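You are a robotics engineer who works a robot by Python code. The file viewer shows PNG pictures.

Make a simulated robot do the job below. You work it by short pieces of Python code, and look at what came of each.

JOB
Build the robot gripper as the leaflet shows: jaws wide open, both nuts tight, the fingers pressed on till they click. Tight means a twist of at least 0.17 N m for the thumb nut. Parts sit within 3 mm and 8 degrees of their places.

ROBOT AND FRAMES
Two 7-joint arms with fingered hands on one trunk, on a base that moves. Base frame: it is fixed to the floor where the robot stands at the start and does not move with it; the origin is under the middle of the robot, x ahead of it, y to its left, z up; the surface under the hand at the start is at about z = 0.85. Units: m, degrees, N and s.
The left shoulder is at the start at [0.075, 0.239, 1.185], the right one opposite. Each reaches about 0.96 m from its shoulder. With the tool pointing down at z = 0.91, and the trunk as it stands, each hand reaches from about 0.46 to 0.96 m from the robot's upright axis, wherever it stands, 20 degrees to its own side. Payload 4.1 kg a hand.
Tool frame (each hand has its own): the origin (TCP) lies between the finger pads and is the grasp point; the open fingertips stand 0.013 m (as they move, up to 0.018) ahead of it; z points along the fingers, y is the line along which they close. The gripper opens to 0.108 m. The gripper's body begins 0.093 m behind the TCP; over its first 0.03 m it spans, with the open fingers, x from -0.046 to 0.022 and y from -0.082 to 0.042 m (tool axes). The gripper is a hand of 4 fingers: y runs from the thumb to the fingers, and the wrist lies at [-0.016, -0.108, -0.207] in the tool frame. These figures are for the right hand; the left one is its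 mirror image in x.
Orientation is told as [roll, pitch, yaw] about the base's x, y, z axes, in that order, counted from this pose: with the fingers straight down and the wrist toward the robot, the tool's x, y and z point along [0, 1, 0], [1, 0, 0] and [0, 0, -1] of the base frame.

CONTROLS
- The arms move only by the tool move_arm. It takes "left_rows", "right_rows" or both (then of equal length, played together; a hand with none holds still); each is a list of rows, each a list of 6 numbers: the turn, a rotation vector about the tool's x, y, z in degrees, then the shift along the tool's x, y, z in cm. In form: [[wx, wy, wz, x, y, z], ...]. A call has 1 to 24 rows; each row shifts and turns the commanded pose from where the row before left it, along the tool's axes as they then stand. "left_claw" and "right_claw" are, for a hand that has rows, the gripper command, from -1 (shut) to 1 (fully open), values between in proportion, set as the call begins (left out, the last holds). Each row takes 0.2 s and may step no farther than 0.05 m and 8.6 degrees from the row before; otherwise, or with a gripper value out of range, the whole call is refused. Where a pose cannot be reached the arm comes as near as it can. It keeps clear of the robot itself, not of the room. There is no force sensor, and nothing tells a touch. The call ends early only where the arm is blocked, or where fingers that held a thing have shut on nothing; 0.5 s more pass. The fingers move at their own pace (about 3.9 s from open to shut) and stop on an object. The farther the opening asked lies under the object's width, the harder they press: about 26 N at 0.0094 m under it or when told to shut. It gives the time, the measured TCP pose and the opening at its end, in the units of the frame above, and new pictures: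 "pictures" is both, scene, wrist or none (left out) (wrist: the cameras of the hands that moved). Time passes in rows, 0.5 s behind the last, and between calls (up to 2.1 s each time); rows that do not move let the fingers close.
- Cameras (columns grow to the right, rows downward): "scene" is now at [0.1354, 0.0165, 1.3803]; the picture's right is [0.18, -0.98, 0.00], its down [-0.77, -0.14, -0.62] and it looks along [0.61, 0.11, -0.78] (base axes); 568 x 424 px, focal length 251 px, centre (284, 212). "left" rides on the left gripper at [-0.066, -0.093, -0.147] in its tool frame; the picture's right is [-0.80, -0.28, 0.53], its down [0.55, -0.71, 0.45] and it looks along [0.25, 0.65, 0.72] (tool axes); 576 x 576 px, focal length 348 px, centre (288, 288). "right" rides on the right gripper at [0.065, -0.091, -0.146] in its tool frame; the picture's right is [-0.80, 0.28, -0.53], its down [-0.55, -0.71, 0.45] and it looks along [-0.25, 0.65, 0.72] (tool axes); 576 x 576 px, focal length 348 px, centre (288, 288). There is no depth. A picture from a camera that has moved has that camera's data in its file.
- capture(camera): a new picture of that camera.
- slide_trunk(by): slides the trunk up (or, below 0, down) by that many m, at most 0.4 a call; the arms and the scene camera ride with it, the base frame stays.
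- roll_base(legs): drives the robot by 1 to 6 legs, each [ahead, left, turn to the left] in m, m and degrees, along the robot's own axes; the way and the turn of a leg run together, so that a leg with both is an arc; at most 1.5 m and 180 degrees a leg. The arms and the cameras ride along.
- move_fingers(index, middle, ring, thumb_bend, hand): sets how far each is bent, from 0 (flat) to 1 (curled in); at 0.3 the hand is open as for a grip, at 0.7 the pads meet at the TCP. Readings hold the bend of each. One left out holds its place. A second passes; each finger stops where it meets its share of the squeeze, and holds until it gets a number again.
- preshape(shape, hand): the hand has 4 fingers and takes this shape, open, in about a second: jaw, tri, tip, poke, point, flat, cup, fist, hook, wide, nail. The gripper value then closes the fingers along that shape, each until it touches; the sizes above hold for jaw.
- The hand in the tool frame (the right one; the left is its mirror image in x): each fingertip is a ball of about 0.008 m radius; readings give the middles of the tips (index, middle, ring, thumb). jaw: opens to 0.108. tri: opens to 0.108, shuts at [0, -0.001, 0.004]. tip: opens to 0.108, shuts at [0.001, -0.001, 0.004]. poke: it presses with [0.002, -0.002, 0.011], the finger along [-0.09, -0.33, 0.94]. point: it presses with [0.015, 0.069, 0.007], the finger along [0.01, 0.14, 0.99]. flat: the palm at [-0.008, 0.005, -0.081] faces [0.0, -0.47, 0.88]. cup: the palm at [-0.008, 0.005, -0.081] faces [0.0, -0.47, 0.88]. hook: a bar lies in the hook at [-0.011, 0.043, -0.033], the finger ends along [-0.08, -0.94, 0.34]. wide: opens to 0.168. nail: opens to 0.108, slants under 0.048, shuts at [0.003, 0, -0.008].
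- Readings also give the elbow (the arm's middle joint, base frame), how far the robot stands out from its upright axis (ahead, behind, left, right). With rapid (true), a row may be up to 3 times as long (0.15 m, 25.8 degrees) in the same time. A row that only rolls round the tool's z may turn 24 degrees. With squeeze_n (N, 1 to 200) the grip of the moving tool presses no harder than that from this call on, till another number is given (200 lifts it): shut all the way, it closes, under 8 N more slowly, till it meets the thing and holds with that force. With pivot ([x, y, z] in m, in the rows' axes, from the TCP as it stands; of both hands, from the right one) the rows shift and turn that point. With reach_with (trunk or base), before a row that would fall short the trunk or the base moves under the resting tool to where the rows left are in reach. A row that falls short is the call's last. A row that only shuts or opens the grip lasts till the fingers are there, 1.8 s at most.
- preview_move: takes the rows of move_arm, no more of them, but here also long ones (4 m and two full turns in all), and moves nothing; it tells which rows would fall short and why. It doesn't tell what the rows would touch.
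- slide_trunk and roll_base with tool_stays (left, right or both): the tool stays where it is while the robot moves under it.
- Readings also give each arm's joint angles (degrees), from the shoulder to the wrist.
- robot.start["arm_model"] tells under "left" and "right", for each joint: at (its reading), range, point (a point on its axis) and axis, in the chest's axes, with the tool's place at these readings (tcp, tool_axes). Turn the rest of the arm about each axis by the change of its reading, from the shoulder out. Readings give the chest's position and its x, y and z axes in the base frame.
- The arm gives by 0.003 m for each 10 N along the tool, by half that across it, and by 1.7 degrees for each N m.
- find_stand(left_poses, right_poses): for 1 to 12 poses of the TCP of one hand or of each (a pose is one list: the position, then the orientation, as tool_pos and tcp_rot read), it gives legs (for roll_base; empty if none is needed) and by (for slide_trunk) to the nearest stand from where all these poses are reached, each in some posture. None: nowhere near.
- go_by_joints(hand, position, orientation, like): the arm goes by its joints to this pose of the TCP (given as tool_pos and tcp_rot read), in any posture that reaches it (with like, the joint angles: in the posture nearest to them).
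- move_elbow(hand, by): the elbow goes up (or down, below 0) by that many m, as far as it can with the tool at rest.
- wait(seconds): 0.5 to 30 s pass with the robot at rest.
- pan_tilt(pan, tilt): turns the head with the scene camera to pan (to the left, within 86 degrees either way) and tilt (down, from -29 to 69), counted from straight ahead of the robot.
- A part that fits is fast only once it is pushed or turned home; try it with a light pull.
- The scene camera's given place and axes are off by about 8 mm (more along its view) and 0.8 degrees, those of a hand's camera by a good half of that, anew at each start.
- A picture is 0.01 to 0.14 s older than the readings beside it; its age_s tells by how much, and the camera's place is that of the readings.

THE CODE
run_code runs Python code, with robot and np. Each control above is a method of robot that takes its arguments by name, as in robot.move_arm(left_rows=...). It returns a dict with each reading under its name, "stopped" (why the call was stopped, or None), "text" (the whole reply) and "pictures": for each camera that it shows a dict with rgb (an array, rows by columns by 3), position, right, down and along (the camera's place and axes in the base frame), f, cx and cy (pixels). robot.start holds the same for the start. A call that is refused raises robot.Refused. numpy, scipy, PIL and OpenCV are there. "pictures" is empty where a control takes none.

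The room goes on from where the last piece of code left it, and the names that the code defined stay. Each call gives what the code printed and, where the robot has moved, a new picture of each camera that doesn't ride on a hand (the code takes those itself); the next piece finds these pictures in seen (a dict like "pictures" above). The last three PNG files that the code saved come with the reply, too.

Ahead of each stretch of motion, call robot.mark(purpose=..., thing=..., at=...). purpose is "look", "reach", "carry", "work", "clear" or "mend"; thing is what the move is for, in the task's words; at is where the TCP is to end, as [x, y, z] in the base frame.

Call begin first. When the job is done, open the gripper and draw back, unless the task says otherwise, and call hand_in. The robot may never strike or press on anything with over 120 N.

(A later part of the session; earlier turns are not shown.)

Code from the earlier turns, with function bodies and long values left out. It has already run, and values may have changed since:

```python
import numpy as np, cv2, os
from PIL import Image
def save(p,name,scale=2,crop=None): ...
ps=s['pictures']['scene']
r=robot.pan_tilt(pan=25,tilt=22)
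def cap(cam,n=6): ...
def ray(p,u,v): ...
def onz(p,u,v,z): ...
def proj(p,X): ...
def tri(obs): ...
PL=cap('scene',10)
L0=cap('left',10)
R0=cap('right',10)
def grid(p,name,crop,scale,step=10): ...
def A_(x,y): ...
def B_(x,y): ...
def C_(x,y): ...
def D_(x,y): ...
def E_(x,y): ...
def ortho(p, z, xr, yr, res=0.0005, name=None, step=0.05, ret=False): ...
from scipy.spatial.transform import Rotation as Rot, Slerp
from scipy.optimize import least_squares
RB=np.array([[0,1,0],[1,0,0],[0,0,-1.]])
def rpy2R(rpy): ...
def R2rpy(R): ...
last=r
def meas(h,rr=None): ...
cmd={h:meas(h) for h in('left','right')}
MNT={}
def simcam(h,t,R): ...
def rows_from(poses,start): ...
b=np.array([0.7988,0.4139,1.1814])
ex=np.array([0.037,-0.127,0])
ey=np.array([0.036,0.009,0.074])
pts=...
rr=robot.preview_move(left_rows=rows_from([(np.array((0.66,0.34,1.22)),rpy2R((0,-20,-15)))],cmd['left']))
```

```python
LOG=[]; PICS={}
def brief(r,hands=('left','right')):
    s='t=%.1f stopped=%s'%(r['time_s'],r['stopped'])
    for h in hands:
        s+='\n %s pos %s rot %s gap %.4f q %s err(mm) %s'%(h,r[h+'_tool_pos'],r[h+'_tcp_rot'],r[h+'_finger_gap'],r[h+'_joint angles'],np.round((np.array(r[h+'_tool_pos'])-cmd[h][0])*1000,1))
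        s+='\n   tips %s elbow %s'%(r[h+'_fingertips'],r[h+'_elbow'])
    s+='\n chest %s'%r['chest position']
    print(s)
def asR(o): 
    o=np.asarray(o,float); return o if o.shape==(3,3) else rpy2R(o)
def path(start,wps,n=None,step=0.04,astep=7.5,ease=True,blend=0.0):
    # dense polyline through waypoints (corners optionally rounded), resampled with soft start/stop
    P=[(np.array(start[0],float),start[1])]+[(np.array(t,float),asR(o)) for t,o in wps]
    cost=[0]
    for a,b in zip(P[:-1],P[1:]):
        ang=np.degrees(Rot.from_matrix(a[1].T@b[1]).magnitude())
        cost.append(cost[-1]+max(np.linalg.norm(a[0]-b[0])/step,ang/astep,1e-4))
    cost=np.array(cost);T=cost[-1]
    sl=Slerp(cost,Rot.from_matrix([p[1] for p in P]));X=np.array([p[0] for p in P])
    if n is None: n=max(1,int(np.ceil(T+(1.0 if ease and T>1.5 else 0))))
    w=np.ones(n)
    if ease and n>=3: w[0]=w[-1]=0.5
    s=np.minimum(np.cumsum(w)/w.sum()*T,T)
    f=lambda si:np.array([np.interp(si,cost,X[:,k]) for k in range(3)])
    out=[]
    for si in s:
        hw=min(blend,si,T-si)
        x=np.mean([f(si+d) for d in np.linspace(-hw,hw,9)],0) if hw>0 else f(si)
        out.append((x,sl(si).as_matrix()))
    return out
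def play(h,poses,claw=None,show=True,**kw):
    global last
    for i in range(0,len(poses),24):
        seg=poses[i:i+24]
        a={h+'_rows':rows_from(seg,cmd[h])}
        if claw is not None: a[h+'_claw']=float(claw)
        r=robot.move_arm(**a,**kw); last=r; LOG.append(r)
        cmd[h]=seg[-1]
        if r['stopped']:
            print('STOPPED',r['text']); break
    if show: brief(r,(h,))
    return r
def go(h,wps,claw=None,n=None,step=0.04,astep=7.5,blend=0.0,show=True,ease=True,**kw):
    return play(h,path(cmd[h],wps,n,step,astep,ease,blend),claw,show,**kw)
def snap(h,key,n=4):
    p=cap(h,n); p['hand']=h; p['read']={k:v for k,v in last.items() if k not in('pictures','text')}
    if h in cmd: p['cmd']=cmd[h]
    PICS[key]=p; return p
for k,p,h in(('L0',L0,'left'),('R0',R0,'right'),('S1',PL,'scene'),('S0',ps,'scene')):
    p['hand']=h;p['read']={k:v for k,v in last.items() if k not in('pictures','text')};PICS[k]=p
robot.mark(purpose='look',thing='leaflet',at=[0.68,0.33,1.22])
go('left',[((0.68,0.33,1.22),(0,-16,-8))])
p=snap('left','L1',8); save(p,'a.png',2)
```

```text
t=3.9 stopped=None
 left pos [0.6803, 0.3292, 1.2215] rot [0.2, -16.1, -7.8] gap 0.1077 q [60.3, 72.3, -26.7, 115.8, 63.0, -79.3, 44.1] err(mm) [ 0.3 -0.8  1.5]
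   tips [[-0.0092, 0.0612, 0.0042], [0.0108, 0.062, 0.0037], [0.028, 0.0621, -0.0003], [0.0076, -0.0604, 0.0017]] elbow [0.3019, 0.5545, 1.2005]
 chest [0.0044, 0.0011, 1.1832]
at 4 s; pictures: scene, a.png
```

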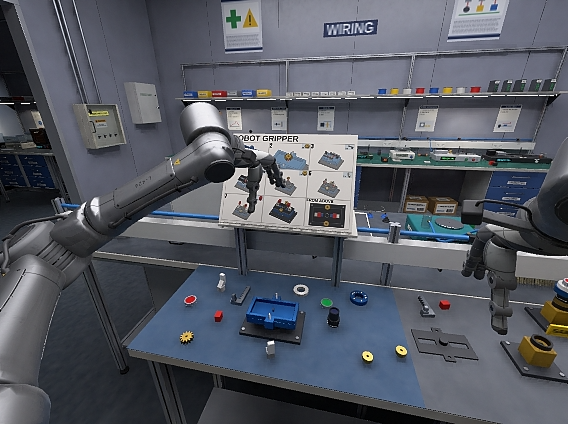

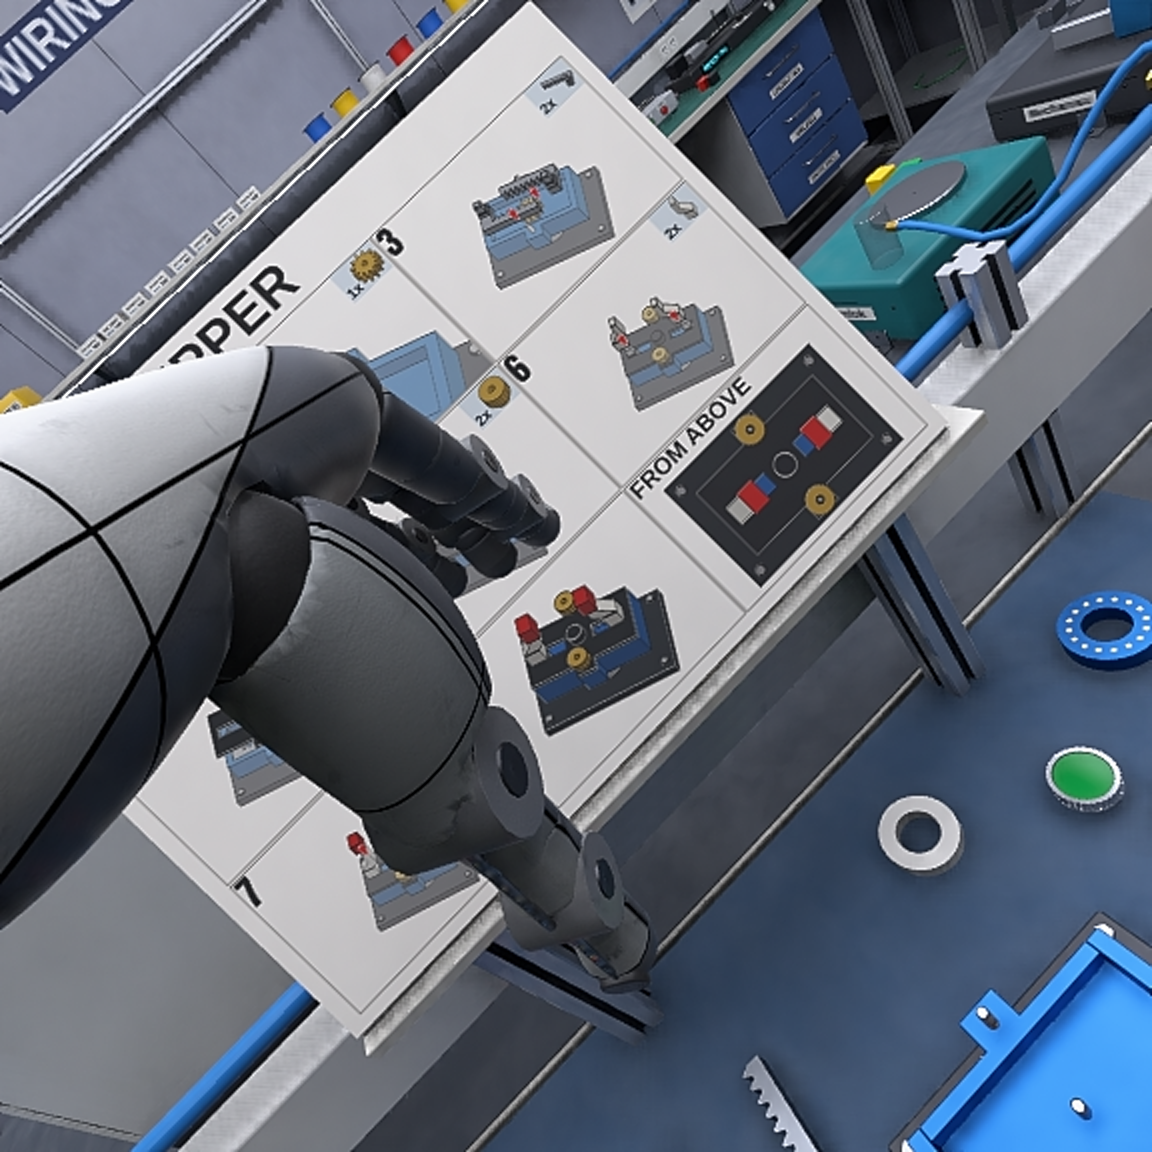

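```python
src=np.float32([[378,238],[565,57],[927,420],[747,612]])/2-0.5
W,H=900,560
def panel(p,src,dst,size,name):
    M=cv2.getPerspectiveTransform(np.float32(src),np.float32(dst))
    im=cv2.warpPerspective(p['rgb'],M,size,flags=cv2.INTER_LANCZOS4); 
    if name: Image.fromarray(im).save(name)
    return im
im=panel(p,src,[[2*W,0],[3*W,0],[3*W,3*H],[2*W,3*H]],(3*W,3*H),None)
Image.fromarray(im[0:2*H,2*W:3*W]).save('a.png')
Image.fromarray(im[2*H:3*H,W:3*W]).save('b.png')
save(L0,'c.png',9,(210,55,360,220))
```

```text
at 4 s; pictures: a.png, b.png, c.png
```

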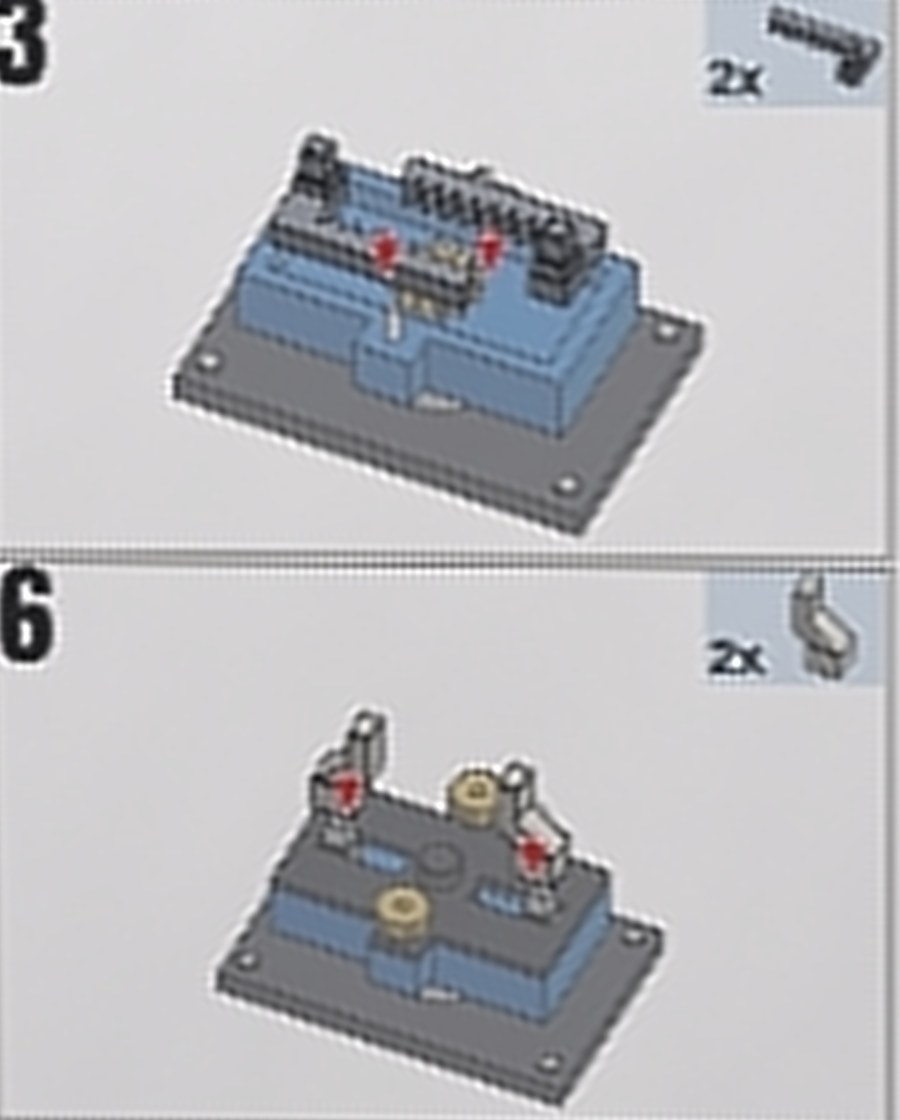

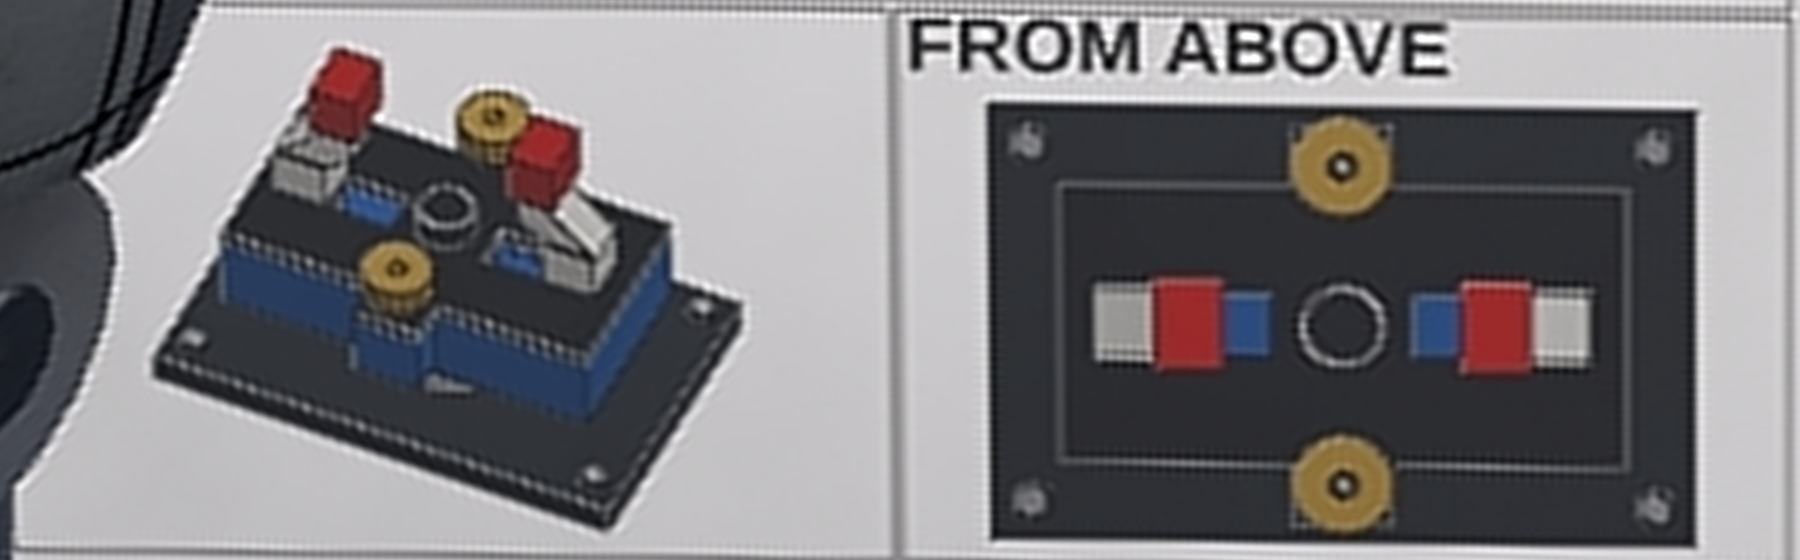

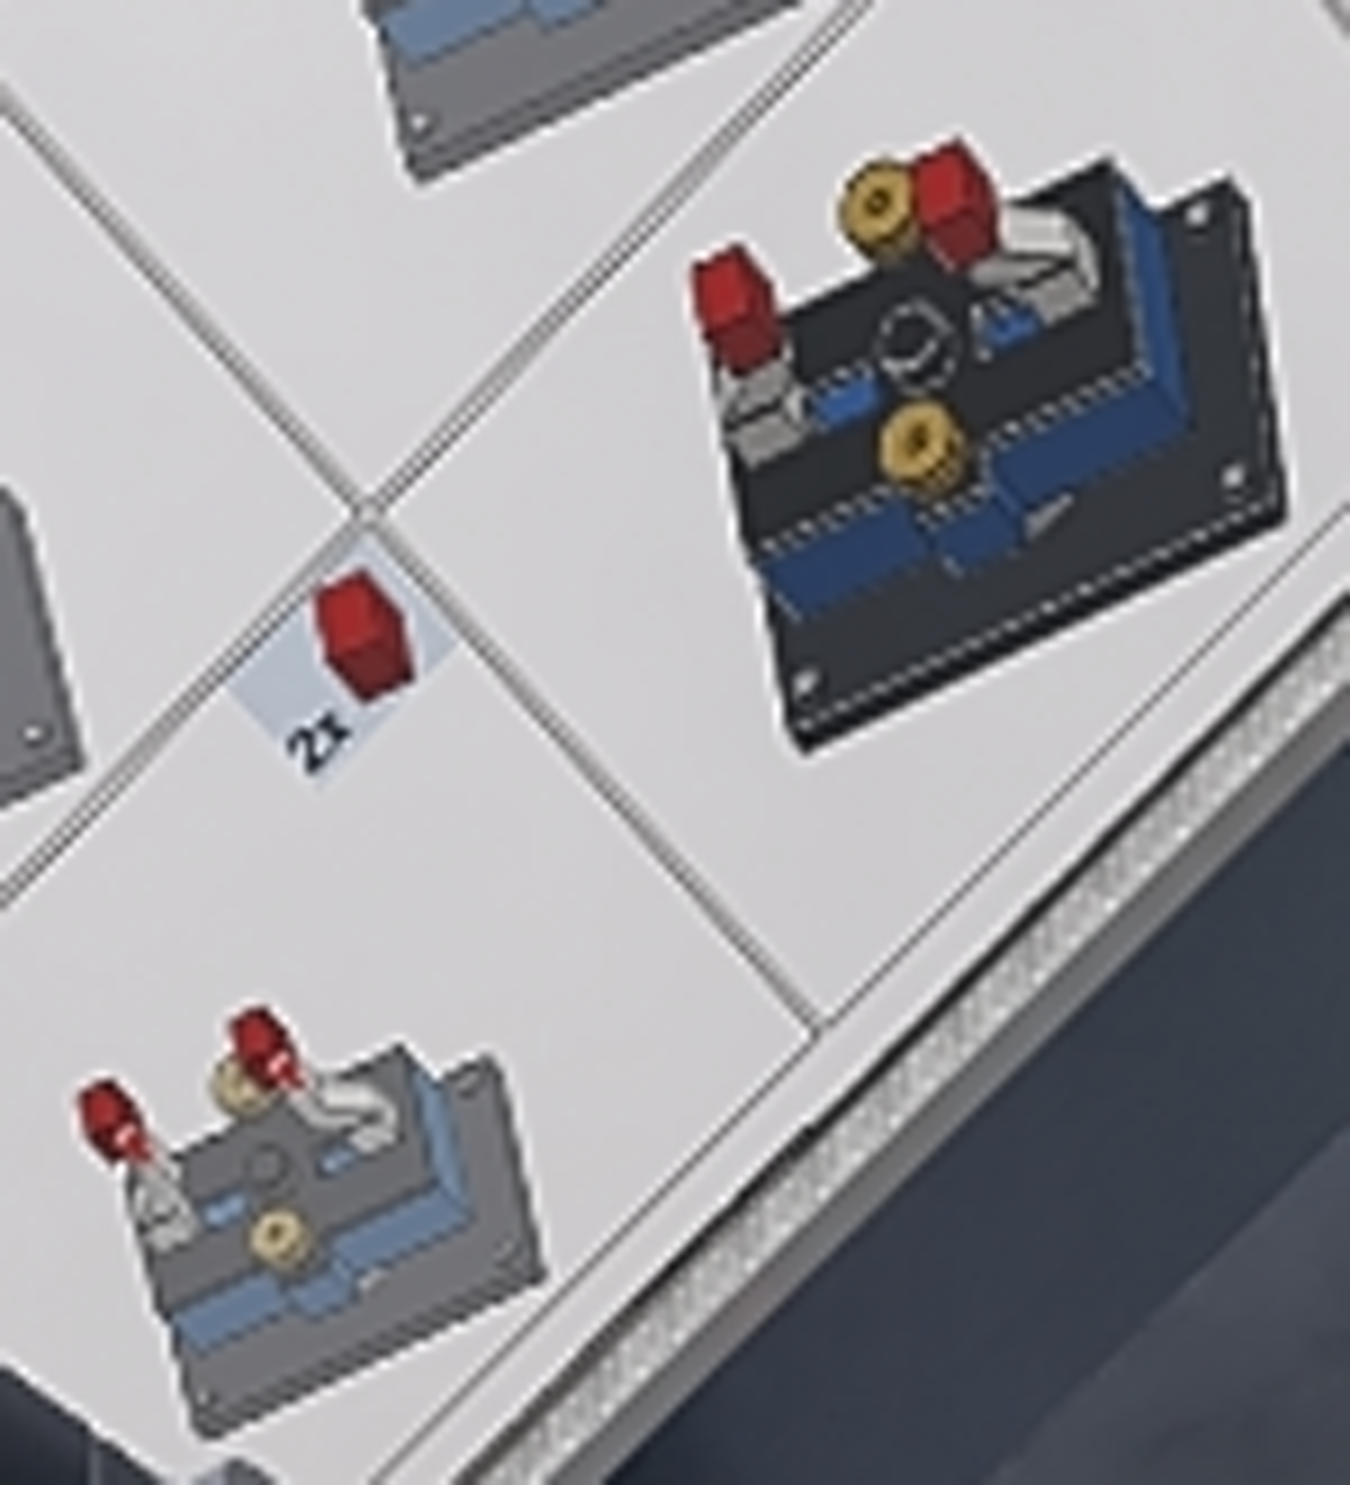

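```python
robot.mark(purpose='reach',thing='gear (pinion)',at=[0.496,0.491,0.87])
last=robot.preshape(shape='tri',hand='left'); brief(last,('left',))
go('left',[((0.55,0.45,1.03),(0,0,-40))],claw=0.02)
p=snap('left','L2',6); save(p,'a.png',2)
```

```text
t=4.8 stopped=None
 left pos [0.6796, 0.3299, 1.2203] rot [0.2, -16.1, -7.8] gap 0.1054 q [60.3, 72.2, -26.8, 115.9, 63.0, -79.4, 44.2] err(mm) [-0.4 -0.1  0.3]
   tips [[-0.0105, 0.0612, 0.0035], [0.0108, 0.062, 0.0037], [0.0259, -0.0068, -0.0574], [0.0076, -0.0604, 0.0017]] elbow [0.3021, 0.556, 1.1982]
 chest [0.0044, 0.0012, 1.1832]
t=7.5 stopped=None
 left pos [0.5484, 0.4495, 1.0317] rot [0.0, -0.1, -39.8] gap 0.0549 q [17.7, 90.5, -7.5, 115.7, 101.1, -61.1, -9.9] err(mm) [-1.6 -0.5  1.7]
   tips [[-0.0097, 0.0355, 0.0042], [0.0105, 0.0345, 0.0042], [0.0264, -0.0065, -0.0596], [0.0029, -0.0361, 0.0033]] elbow [0.1405, 0.6173, 1.199]
 chest [0.0035, 0.0019, 1.1832]
at 8 s; pictures: scene, a.png
```

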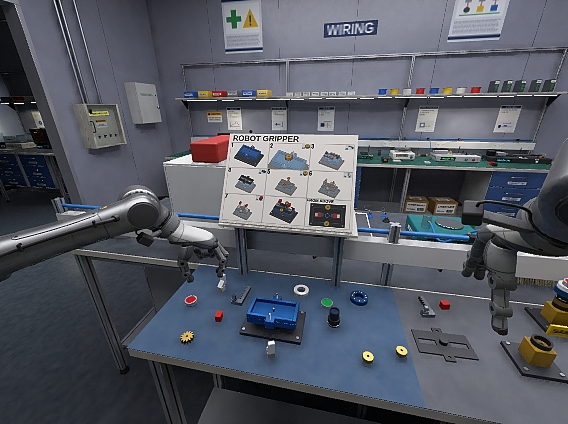

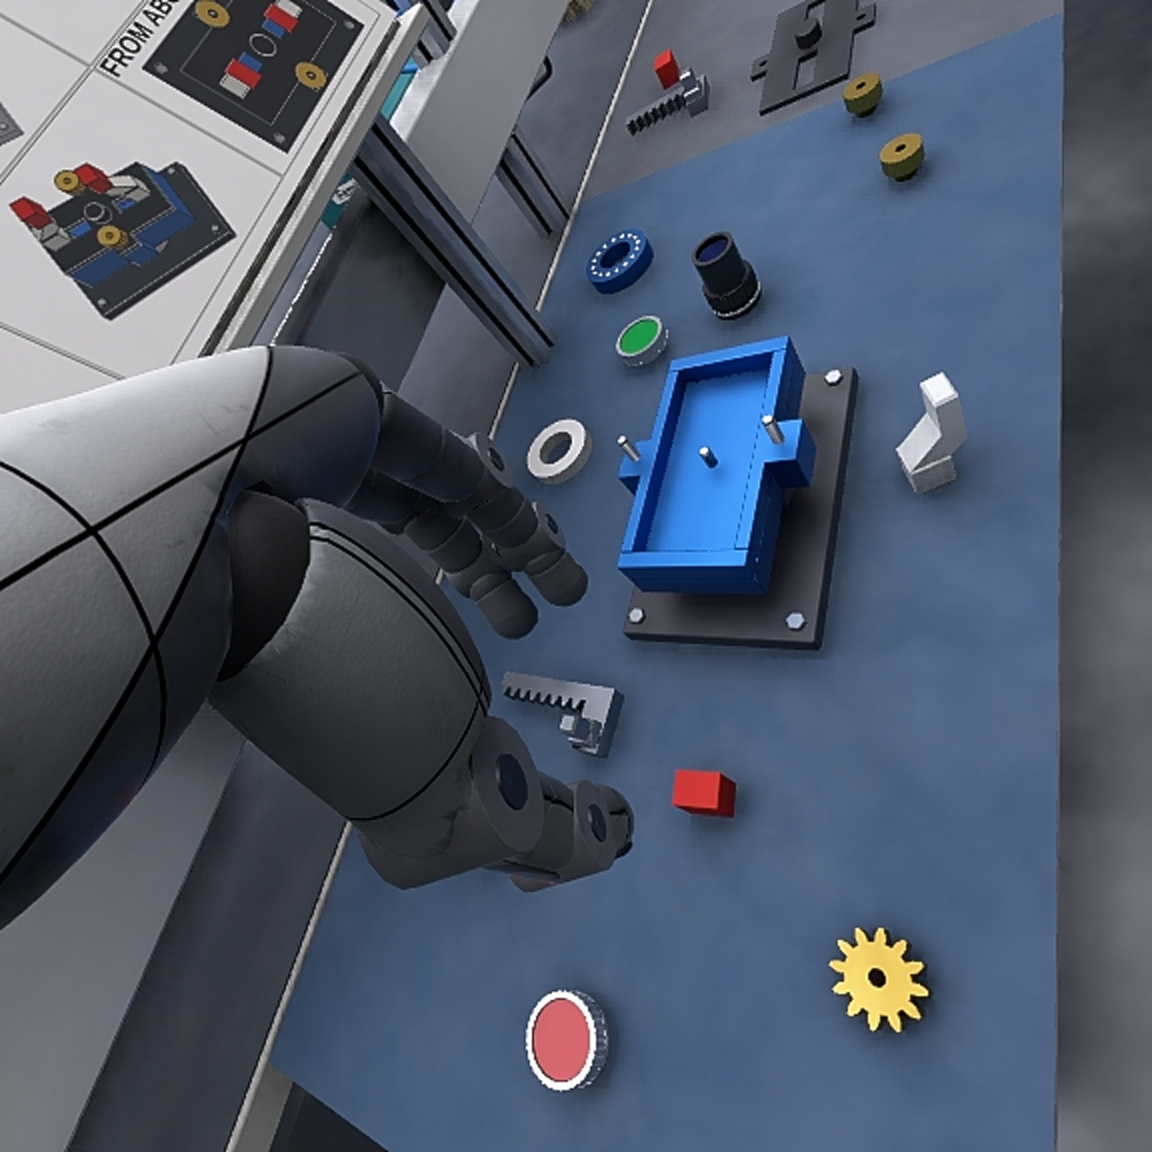

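```python
grid(PICS['L2'],'a.png',(295,160,495,330),6)
grid(PICS['L2'],'b.png',(240,325,480,555),5)
grid(PICS['L1'],'c.png',(356,356,576,576),5)
```

```text
at 8 s; pictures: a.png, b.png, c.png
```

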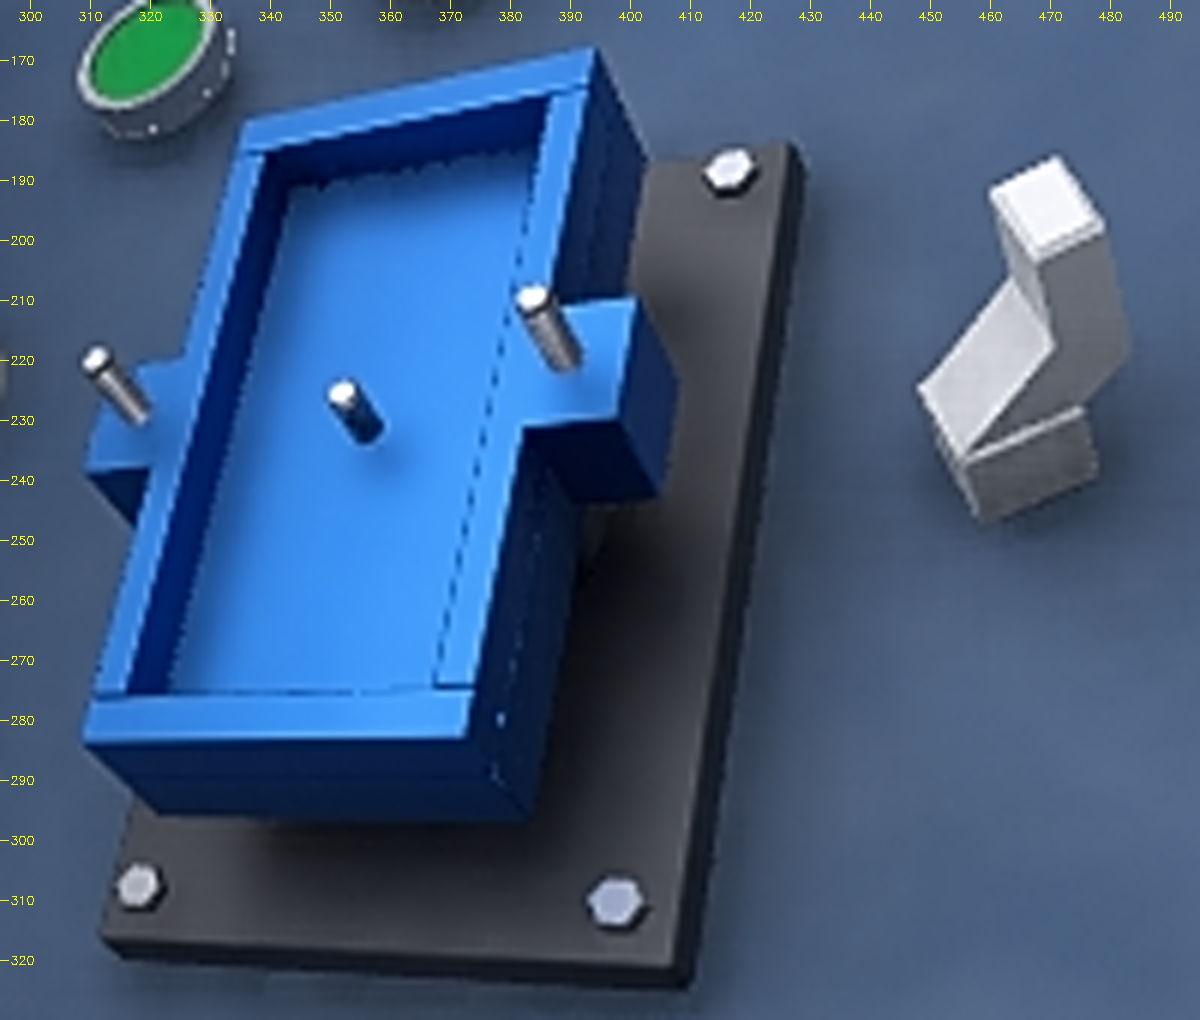

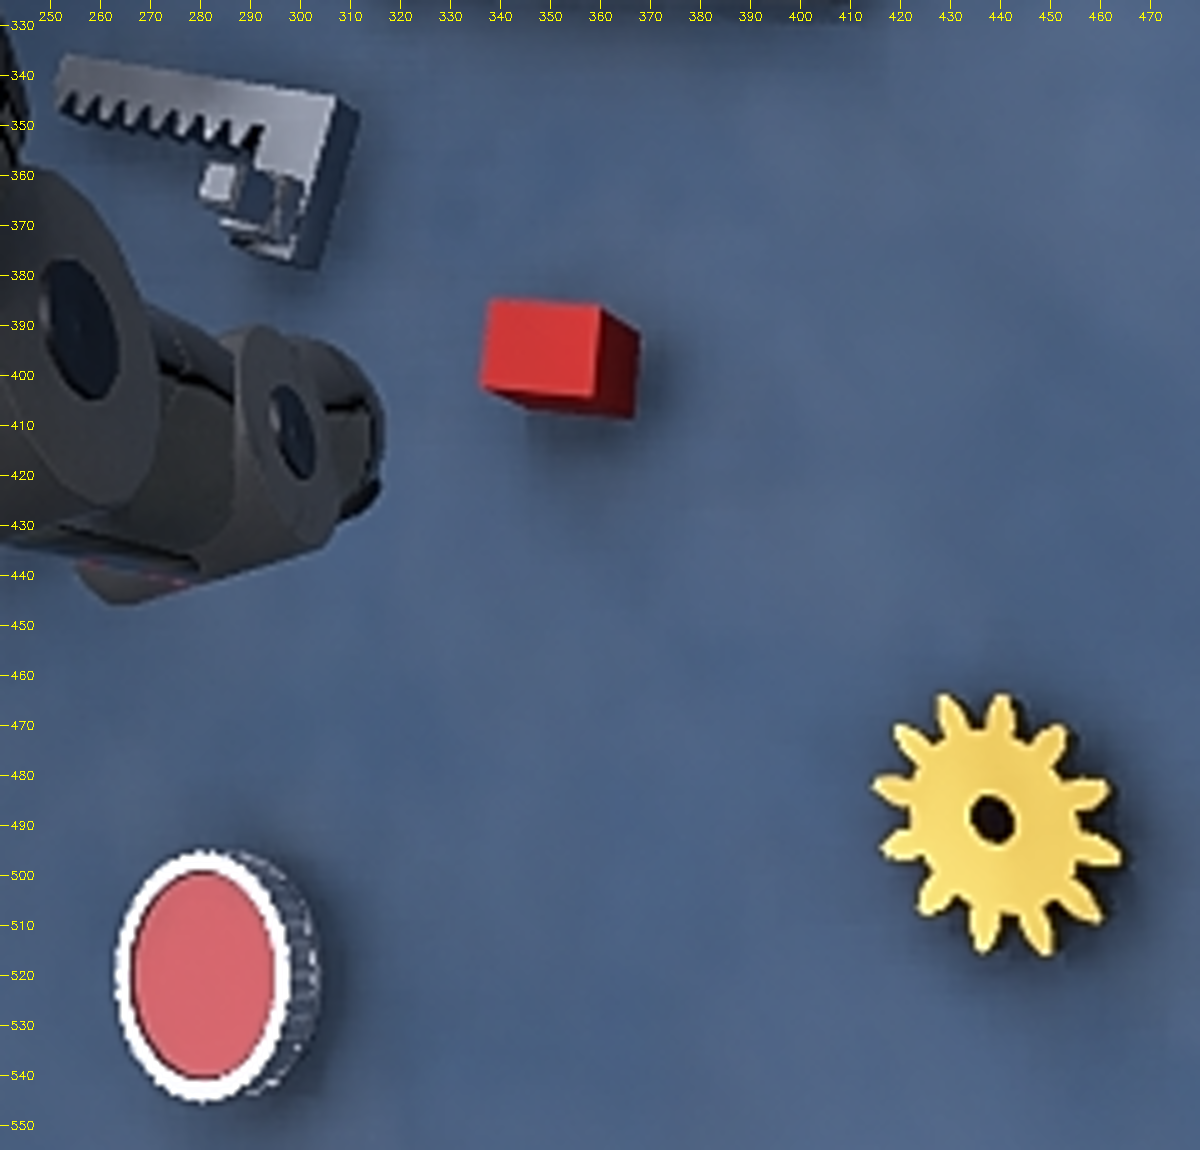

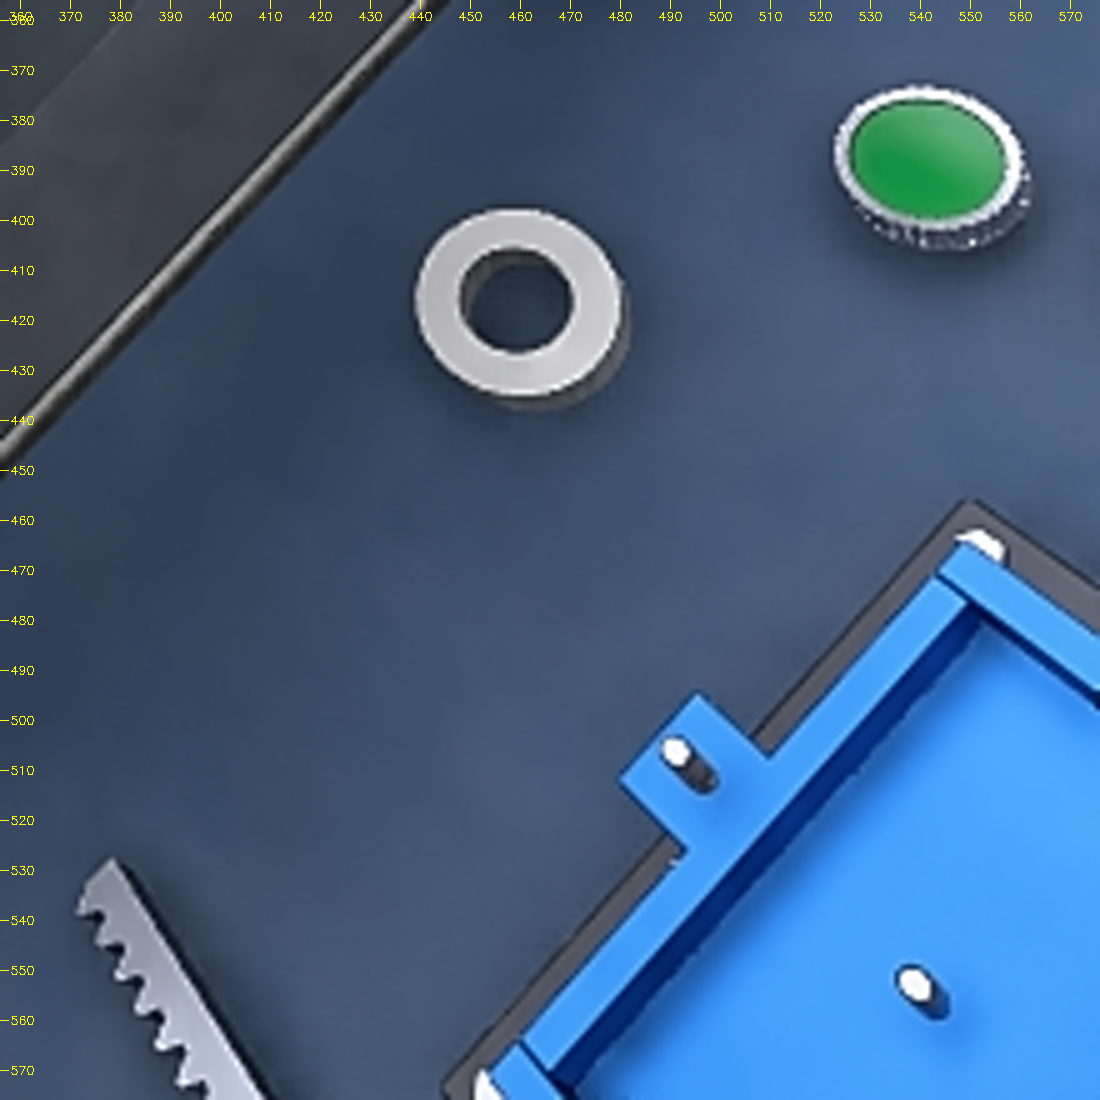

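```python
OBS={}
def add(view,x0,y0,s,**pts):
    for k,(x,y) in pts.items(): OBS.setdefault(view,{})[k]=(x0+x/s,y0+y/s)
add('L0',296,200,4,gear=(458,994),pin=(720,276),studN=(824,321),studF=(612,186),boltNL=(674,574),boltNR=(1039,252),boltFL=(479,409),red=(98.5,806),
    hFL=(485,357),hFR=(791,76),hNR=(990,179),hNL=(641,488),iFL=(520,358),iFR=(789,106),iNR=(944,190),iNL=(645,454),padLa=(395,641),padLb=(363,677),padLc=(411,719),padLd=(444,683),rackLc=(389,485))
add('L0',0,0,1.5,green=(748.5,272),washer=(648,316),ring=(781,187))
add('L2',295,160,6,pin=(343,393),studN=(533,298),studF=(96,360),boltNL=(615,901),boltNR=(729,171),boltFL=(138,886),hFL=(82,741),hFR=(244,123),hNR=(597,46),hNL=(465,738),iFL=(126,694),iFR=(267,151),iNR=(552,94),iNL=(435,686))
add('L2',240,325,5,gear=(993,819),red=(203,975),padLa=(490,297),padLb=(479,388),padLc=(593,397),padLd=(601,306),rackLc=(336,96),rackLe=(64,55))
add('L2',0,0,2,green=(639,336.5),washer=(556.5,448.5),ring=(617,257.5),nut1=(901,148.5),nut2=(861,86),knob=(807,29),holeN=(864,15),holeF=(763,68),padR=(664,60))
add('L1',356,356,5,pin=(914,984),studF=(676,751),green=(928,159),washer=(517,301),hFR=(966,541),iFR=(970,601),iFL=(545,1071),rackLe=(113,857))
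add('L1',0,0,2,ring=(1108,625),lfNutF=(750,429),lfNutN=(820,499.5),lfKnob=(785,464.5),lfc1=(664.5,491),lfc2=(760,586),lfc3=(902,439),lf8n=(577,657.5),lf8f=(564,600.5),lf8c=(549,735))
add('L2',0,0,2,lfNutF=(212,12.5),lfNutN=(311.5,75),lfKnob=(263,45),lfc1=(142,68),lfc2=(284,153),lfc3=(364.5,26),lf8n=(109.5,236),lf8f=(67,180.5),lf8c=(110,320))
add('L0',0,0,3,lfNutN=(1254,109),lfKnob=(1216,52),lfc1=(1059,77),lfc2=(1167,231),lfc3=(1369,26),lf8n=(936,312),lf8f=(923,232),lf8c=(898,416))
add('R0',0,170,4,nut1=(311,622),nut2=(624,620),knob=(957,596),holeN=(930,702),holeF=(960,522),padR=(1114,360),green=(190,87),ring=(540,133))
add('S1',170,260,4,gear=(67,304),pin=(414,192),studN=(400,215),studF=(427,134),boltNL=(294,273),boltNR=(510,310),red=(83,157),nut1=(791,384),nut2=(926,360),knob=(1096,322),holeN=(1118,391),holeF=(1066,281),padR=(1100,168),green=(627,170),washer=(525,116),ring=(756,144))
NOM={'left':np.array([-0.066,-0.093,-0.147]),'right':np.array([0.065,-0.091,-0.146])}
def orthon(M): U,_,V=np.linalg.svd(M); return U@V
CAL={h:np.zeros(6) for h in('left','right','scene')}; VE={}; PT={}
TOBS=[]  # (hand, point in tool frame, u, v, sigma px)
def camof(p,cal=None,ve=None):
    h=p['hand']; cal=CAL[h] if cal is None else cal; ve=np.zeros(6) if ve is None else ve
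    W=p.get('W')
    if W is None: W=p['W']=orthon(np.stack([p['right'],p['down'],p['along']],1))
    c=np.array(p['position'])+W@cal[:3]+ve[:3]
    W=Rot.from_rotvec(ve[3:]).as_matrix()@W@Rot.from_rotvec(cal[3:]).as_matrix()
    return dict(rgb=p['rgb'],position=c,right=W[:,0],down=W[:,1],along=W[:,2],f=p['f'],cx=p['cx'],cy=p['cy'])
def toolcam(h,cal=None,rgb=None):
    cal=CAL[h] if cal is None else cal
    W=orthon(MNT[h][1]); c=NOM[h]+W@cal[:3]; W=W@Rot.from_rotvec(cal[3:]).as_matrix()
    return dict(rgb=rgb,position=c,right=W[:,0],down=W[:,1],along=W[:,2],f=348.1,cx=288,cy=288)
def C(k): return camof(PICS[k],None,VE.get(k))
def BA(verbose=True,spx=0.4):
    views=[v for v in OBS]; cnt={}
    for v in views:
        for k in OBS[v]: cnt[k]=cnt.get(k,0)+1
    names=[k for k in cnt if cnt[k]>=2]; hs=list(CAL)
    for k in names:
        if k not in PT: PT[k]=tri([(C(v),*OBS[v][k]) for v in views if k in OBS[v]])[0]
    x0=np.r_[np.concatenate([CAL[h] for h in hs]),np.concatenate([VE.get(v,np.zeros(6)) for v in views]),np.concatenate([PT[k] for k in names])]
    idx={v:[i for i,k in enumerate(names) if k in OBS[v]] for v in views}
    uv={v:np.array([OBS[v][names[i]] for i in idx[v]]) for v in views}
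    def un(x): return dict(zip(hs,x[:18].reshape(-1,6))),dict(zip(views,x[18:18+6*len(views)].reshape(-1,6))),x[18+6*len(views):].reshape(-1,3)
    def f(x):
        cal,ve,X=un(x);r=[]
        for v in views:
            if not idx[v]: continue
            e=((proj(camof(PICS[v],cal[PICS[v]['hand']],ve[v]),X[idx[v]])-uv[v])/spx).ravel()
            r.append(np.sign(e)*np.sqrt(8*(np.sqrt(1+e*e/4)-1)))
        for v in views: r.append(ve[v]/np.r_[[0.0005]*3,[np.radians(0.08)]*3])
        for h in hs: r.append(cal[h]/np.r_[[0.003]*3,[np.radians(0.35)]*3]/(1.8 if h=='scene' else 1))
        for h,P,u,v,s in TOBS: r.append((proj(toolcam(h,cal[h]),P)-[u,v])/s)
        return np.concatenate(r)
    s=least_squares(f,x0,x_scale=0.001)
    cal,ve,X=un(s.x);CAL.update(cal);VE.update(ve);PT.update(dict(zip(names,X)))
    sd=np.sqrt(np.diag(np.linalg.inv(s.jac.T@s.jac)));sc,_,sx=un(sd)
    print('cost',s.cost,len(s.fun)-len(x0))
    for h in hs: print(h,cal[h][:3]*1000,np.degrees(cal[h][3:]),'sd',(sc[h][:3]*1000).round(1),np.degrees(sc[h][3:]).round(2))
    for v in views:
        if not idx[v]: continue
        e=np.linalg.norm(proj(C(v),X[idx[v]])-uv[v],axis=1)
        print(v,(ve[v][:3]*1000).round(1),np.degrees(ve[v][3:]).round(2),'rms %.2f'%np.sqrt((e**2).mean()),[(names[i],round(float(x),1)) for i,x in zip(idx[v],e) if x>0.9])
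    if verbose:
        for k,x,d in zip(names,X,sx):
            if verbose is True or k in verbose: print(k,x,(d*1000).round(1))
BA()
for k in('L0','L1','L2'):
    t,R=meas('left',PICS[k]['read']);print(R.T@(PICS[k]['position']-t))
print(proj(toolcam('left'),np.array(last['left_fingertips']))*2, proj(toolcam('left',np.zeros(6)),np.array(last['left_fingertips']))*2)
```

```text
cost 40.902400779261335 108
left [ 3.6197  6.8686 -2.7301] [-0.3878 -0.0332 -0.1575] sd [1.5 1.5 1.7] [0.13 0.17 0.16]
right [-0.0448 -0.891  -6.9905] [ 0.1592 -0.0484  0.303 ] sd [2.3 2.3 2.1] [0.24 0.24 0.19]
scene [ 5.1464 -0.4825  3.9651] [-0.6812  0.0364  0.3983] sd [3.  3.4 2.5] [0.28 0.22 0.19]
L0 [ 0.  -0.5  0.2] [-0.02  0.01 -0.01] rms 0.45 [('iFL', 1.7), ('ring', 1.2)]
L2 [ 0.2  0.3 -0.3] [ 0. -0. -0.] rms 0.24 []
L1 [-0.2  0.1 -0. ] [0.01 0.   0.03] rms 0.23 []
R0 [-0.1  0.1  0.1] [ 0.01 -0.01 -0.01] rms 0.26 []
S1 [ 0. -0. -0.] [ 0.    0.01 -0.  ] rms 0.31 []
gear [0.4897 0.4886 0.859 ] [1.5 1.5 3.8]
pin [0.6319 0.2982 0.907 ] [1.6 1.4 3.1]
studN [0.5926 0.2894 0.9251] [1.6 1.5 3. ]
studF [0.671  0.3072 0.9249] [1.6 1.4 3. ]
boltNL [0.5712 0.3614 0.8631] [1.6 1.5 3.4]
boltNR [0.6059 0.2145 0.862 ] [1.7 1.7 3.2]
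boltFL [0.6587 0.382  0.864 ] [2.4 1.6 4.2]
red [0.5989 0.5795 0.8607] [2.3 2.1 4.8]
hFL [0.6512 0.3713 0.9065] [2.1 1.5 3.6]
hFR [0.6808 0.2401 0.9079] [1.7 1.5 3.1]
hNR [0.6129 0.225  0.9085] [1.7 1.7 3.2]
hNL [0.5826 0.3569 0.9081] [1.7 1.5 3.5]
iFL [0.6463 0.3617 0.907 ] [1.6 1.4 3.1]
iFR [0.6725 0.247  0.9075] [1.7 1.5 3.1]
iNR [0.6169 0.2359 0.9092] [1.7 1.7 3.2]
iNL [0.5909 0.3498 0.9087] [1.7 1.5 3.5]
padLa [0.5945 0.4502 0.8703] [2.3 1.4 4.7]
padLb [0.5886 0.4661 0.8711] [2.3 1.4 5. ]
padLc [0.5683 0.4586 0.8695] [2.2 1.4 5. ]
padLd [0.5745 0.4431 0.8675] [2.1 1.4 4.8]
rackLc [0.6513 0.4246 0.8634] [2.5 1.5 4.5]
green [0.7642 0.1791 0.8618] [2.1 1.8 3.4]
washer [0.7927 0.2764 0.8573] [2.2 1.7 3.6]
ring [0.8352 0.0922 0.86  ] [2.5 2.  3.5]
lfNutN [0.8247 0.2124 1.1019] [2.2 1.5 2.6]
lfKnob [0.8368 0.2153 1.1237] [2.3 1.5 2.6]
lfc1 [0.8409 0.2707 1.1536] [2.2 1.4 2.5]
lfc2 [0.8086 0.2634 1.0945] [2.  1.4 2.6]
lfc3 [0.833  0.1601 1.0938] [2.4 1.6 2.7]
lf8n [0.8077 0.3549 1.1299] [1.9 1.4 2.6]
lf8f [0.8231 0.3426 1.1508] [1.9 1.4 2.5]
lf8c [0.7916 0.3889 1.1148] [1.8 1.4 2.6]
rackLe [0.7339 0.4394 0.8596] [2.  1.6 3.6]
nut1 [0.6249 0.0373 0.8651] [1.9 2.  3.2]
nut2 [ 0.6756 -0.0366  0.8655] [2.2 2.3 3.4]
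knob [ 0.7555 -0.136   0.8618] [2.7 2.8 3.7]
holeN [ 0.7146 -0.1464  0.8526] [2.6 2.8 3.7]
holeF [ 0.7962 -0.1257  0.8487] [2.9 2.8 3.8]
padR [ 0.9047 -0.1519  0.8692] [3.6 3.1 3.8]
lfNutF [0.8487 0.218  1.1458] [2.3 1.5 2.6]
[-0.067  -0.0924 -0.1467]
[-0.0661 -0.0932 -0.1459]
[-0.0665 -0.0925 -0.1459]
[[562.0707 574.645 ]
 [510.576  612.897 ]
 [310.8031 675.7346]
 [598.3598 816.092 ]] [[573.707  602.6422]
 [521.3713 641.0661]
 [322.9969 716.9979]
 [614.6049 854.9421]]
at 8 s; pictures: none, as the robot has not moved
```

```python
del OBS['L0']['iFL'],OBS['L0']['ring']
def draw_tool(key,name,crop,scale,pts=None,rad=0.008):
    p=PICS[key];h=p['hand'];tc=toolcam(h)
    x0,y0,x1,y1=crop
    grid(p,name,crop,scale);im=np.array(Image.open(name))
    for P in (pts if pts is not None else p['read'][h+'_fingertips']):
        u,v=proj(tc,P);d=(np.array(P)-tc['position'])@tc['along']
        cv2.circle(im,(int((u-x0)*scale),int((v-y0)*scale)),int(rad/d*348.1*scale),(0,255,0),1)
    Image.fromarray(im).save(name)
draw_tool('L2','c.png',(220,240,330,440),5)
def rview(p,c,ang,hx,hy,res=0.0001,name=None,step=0.005,lines=False):
    # top-down view centred on c (3D), up = direction ang; labels in mm: a (up), b (left)
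    a=np.radians(ang);ea=np.array([np.cos(a),np.sin(a),0]);eb=np.array([-np.sin(a),np.cos(a),0])
    A,B=np.meshgrid(np.arange(hx,-hx,-res),np.arange(hy,-hy,-res),indexing='ij')
    uv=proj(p,np.array(c)+A[...,None]*ea+B[...,None]*eb).astype(np.float32)-0.5
    im=cv2.remap(p['rgb'],uv[...,0],uv[...,1],cv2.INTER_CUBIC)
    if step:
        for x in np.arange(-np.floor(hx/step)*step,hx,step):
            r=int(round((hx-x)/res)); cv2.line(im,(0,r),(8,r),(255,255,0),1); cv2.putText(im,'%d'%round(x*1000),(10,r+4),0,0.4,(255,255,0),1)
        for y in np.arange(-np.floor(hy/step)*step,hy,step):
            cc=int(round((hy-y)/res)); cv2.line(im,(cc,0),(cc,8),(255,255,0),1); cv2.putText(im,'%d'%round(y*1000),(cc-10,20),0,0.4,(255,255,0),1)
        cv2.drawMarker(im,(int(round(hy/res)),int(round(hx/res))),(0,255,0),cv2.MARKER_CROSS,14,1)
    if name: Image.fromarray(im).save(name)
    return im
def hs(name,*ims): Image.fromarray(np.hstack(ims)).save(name)
TA=12.8
hs('a.png',*[rview(C(k),PT['gear'],TA,0.03,0.03) for k in('L0','L2')])
hs('b.png',*[rview(C(k),(0.695,0.445,0.859),TA,0.055,0.025) for k in('L0','L1','L2')])
```

```text
at 8 s; pictures: c.png, a.png, b.png
```

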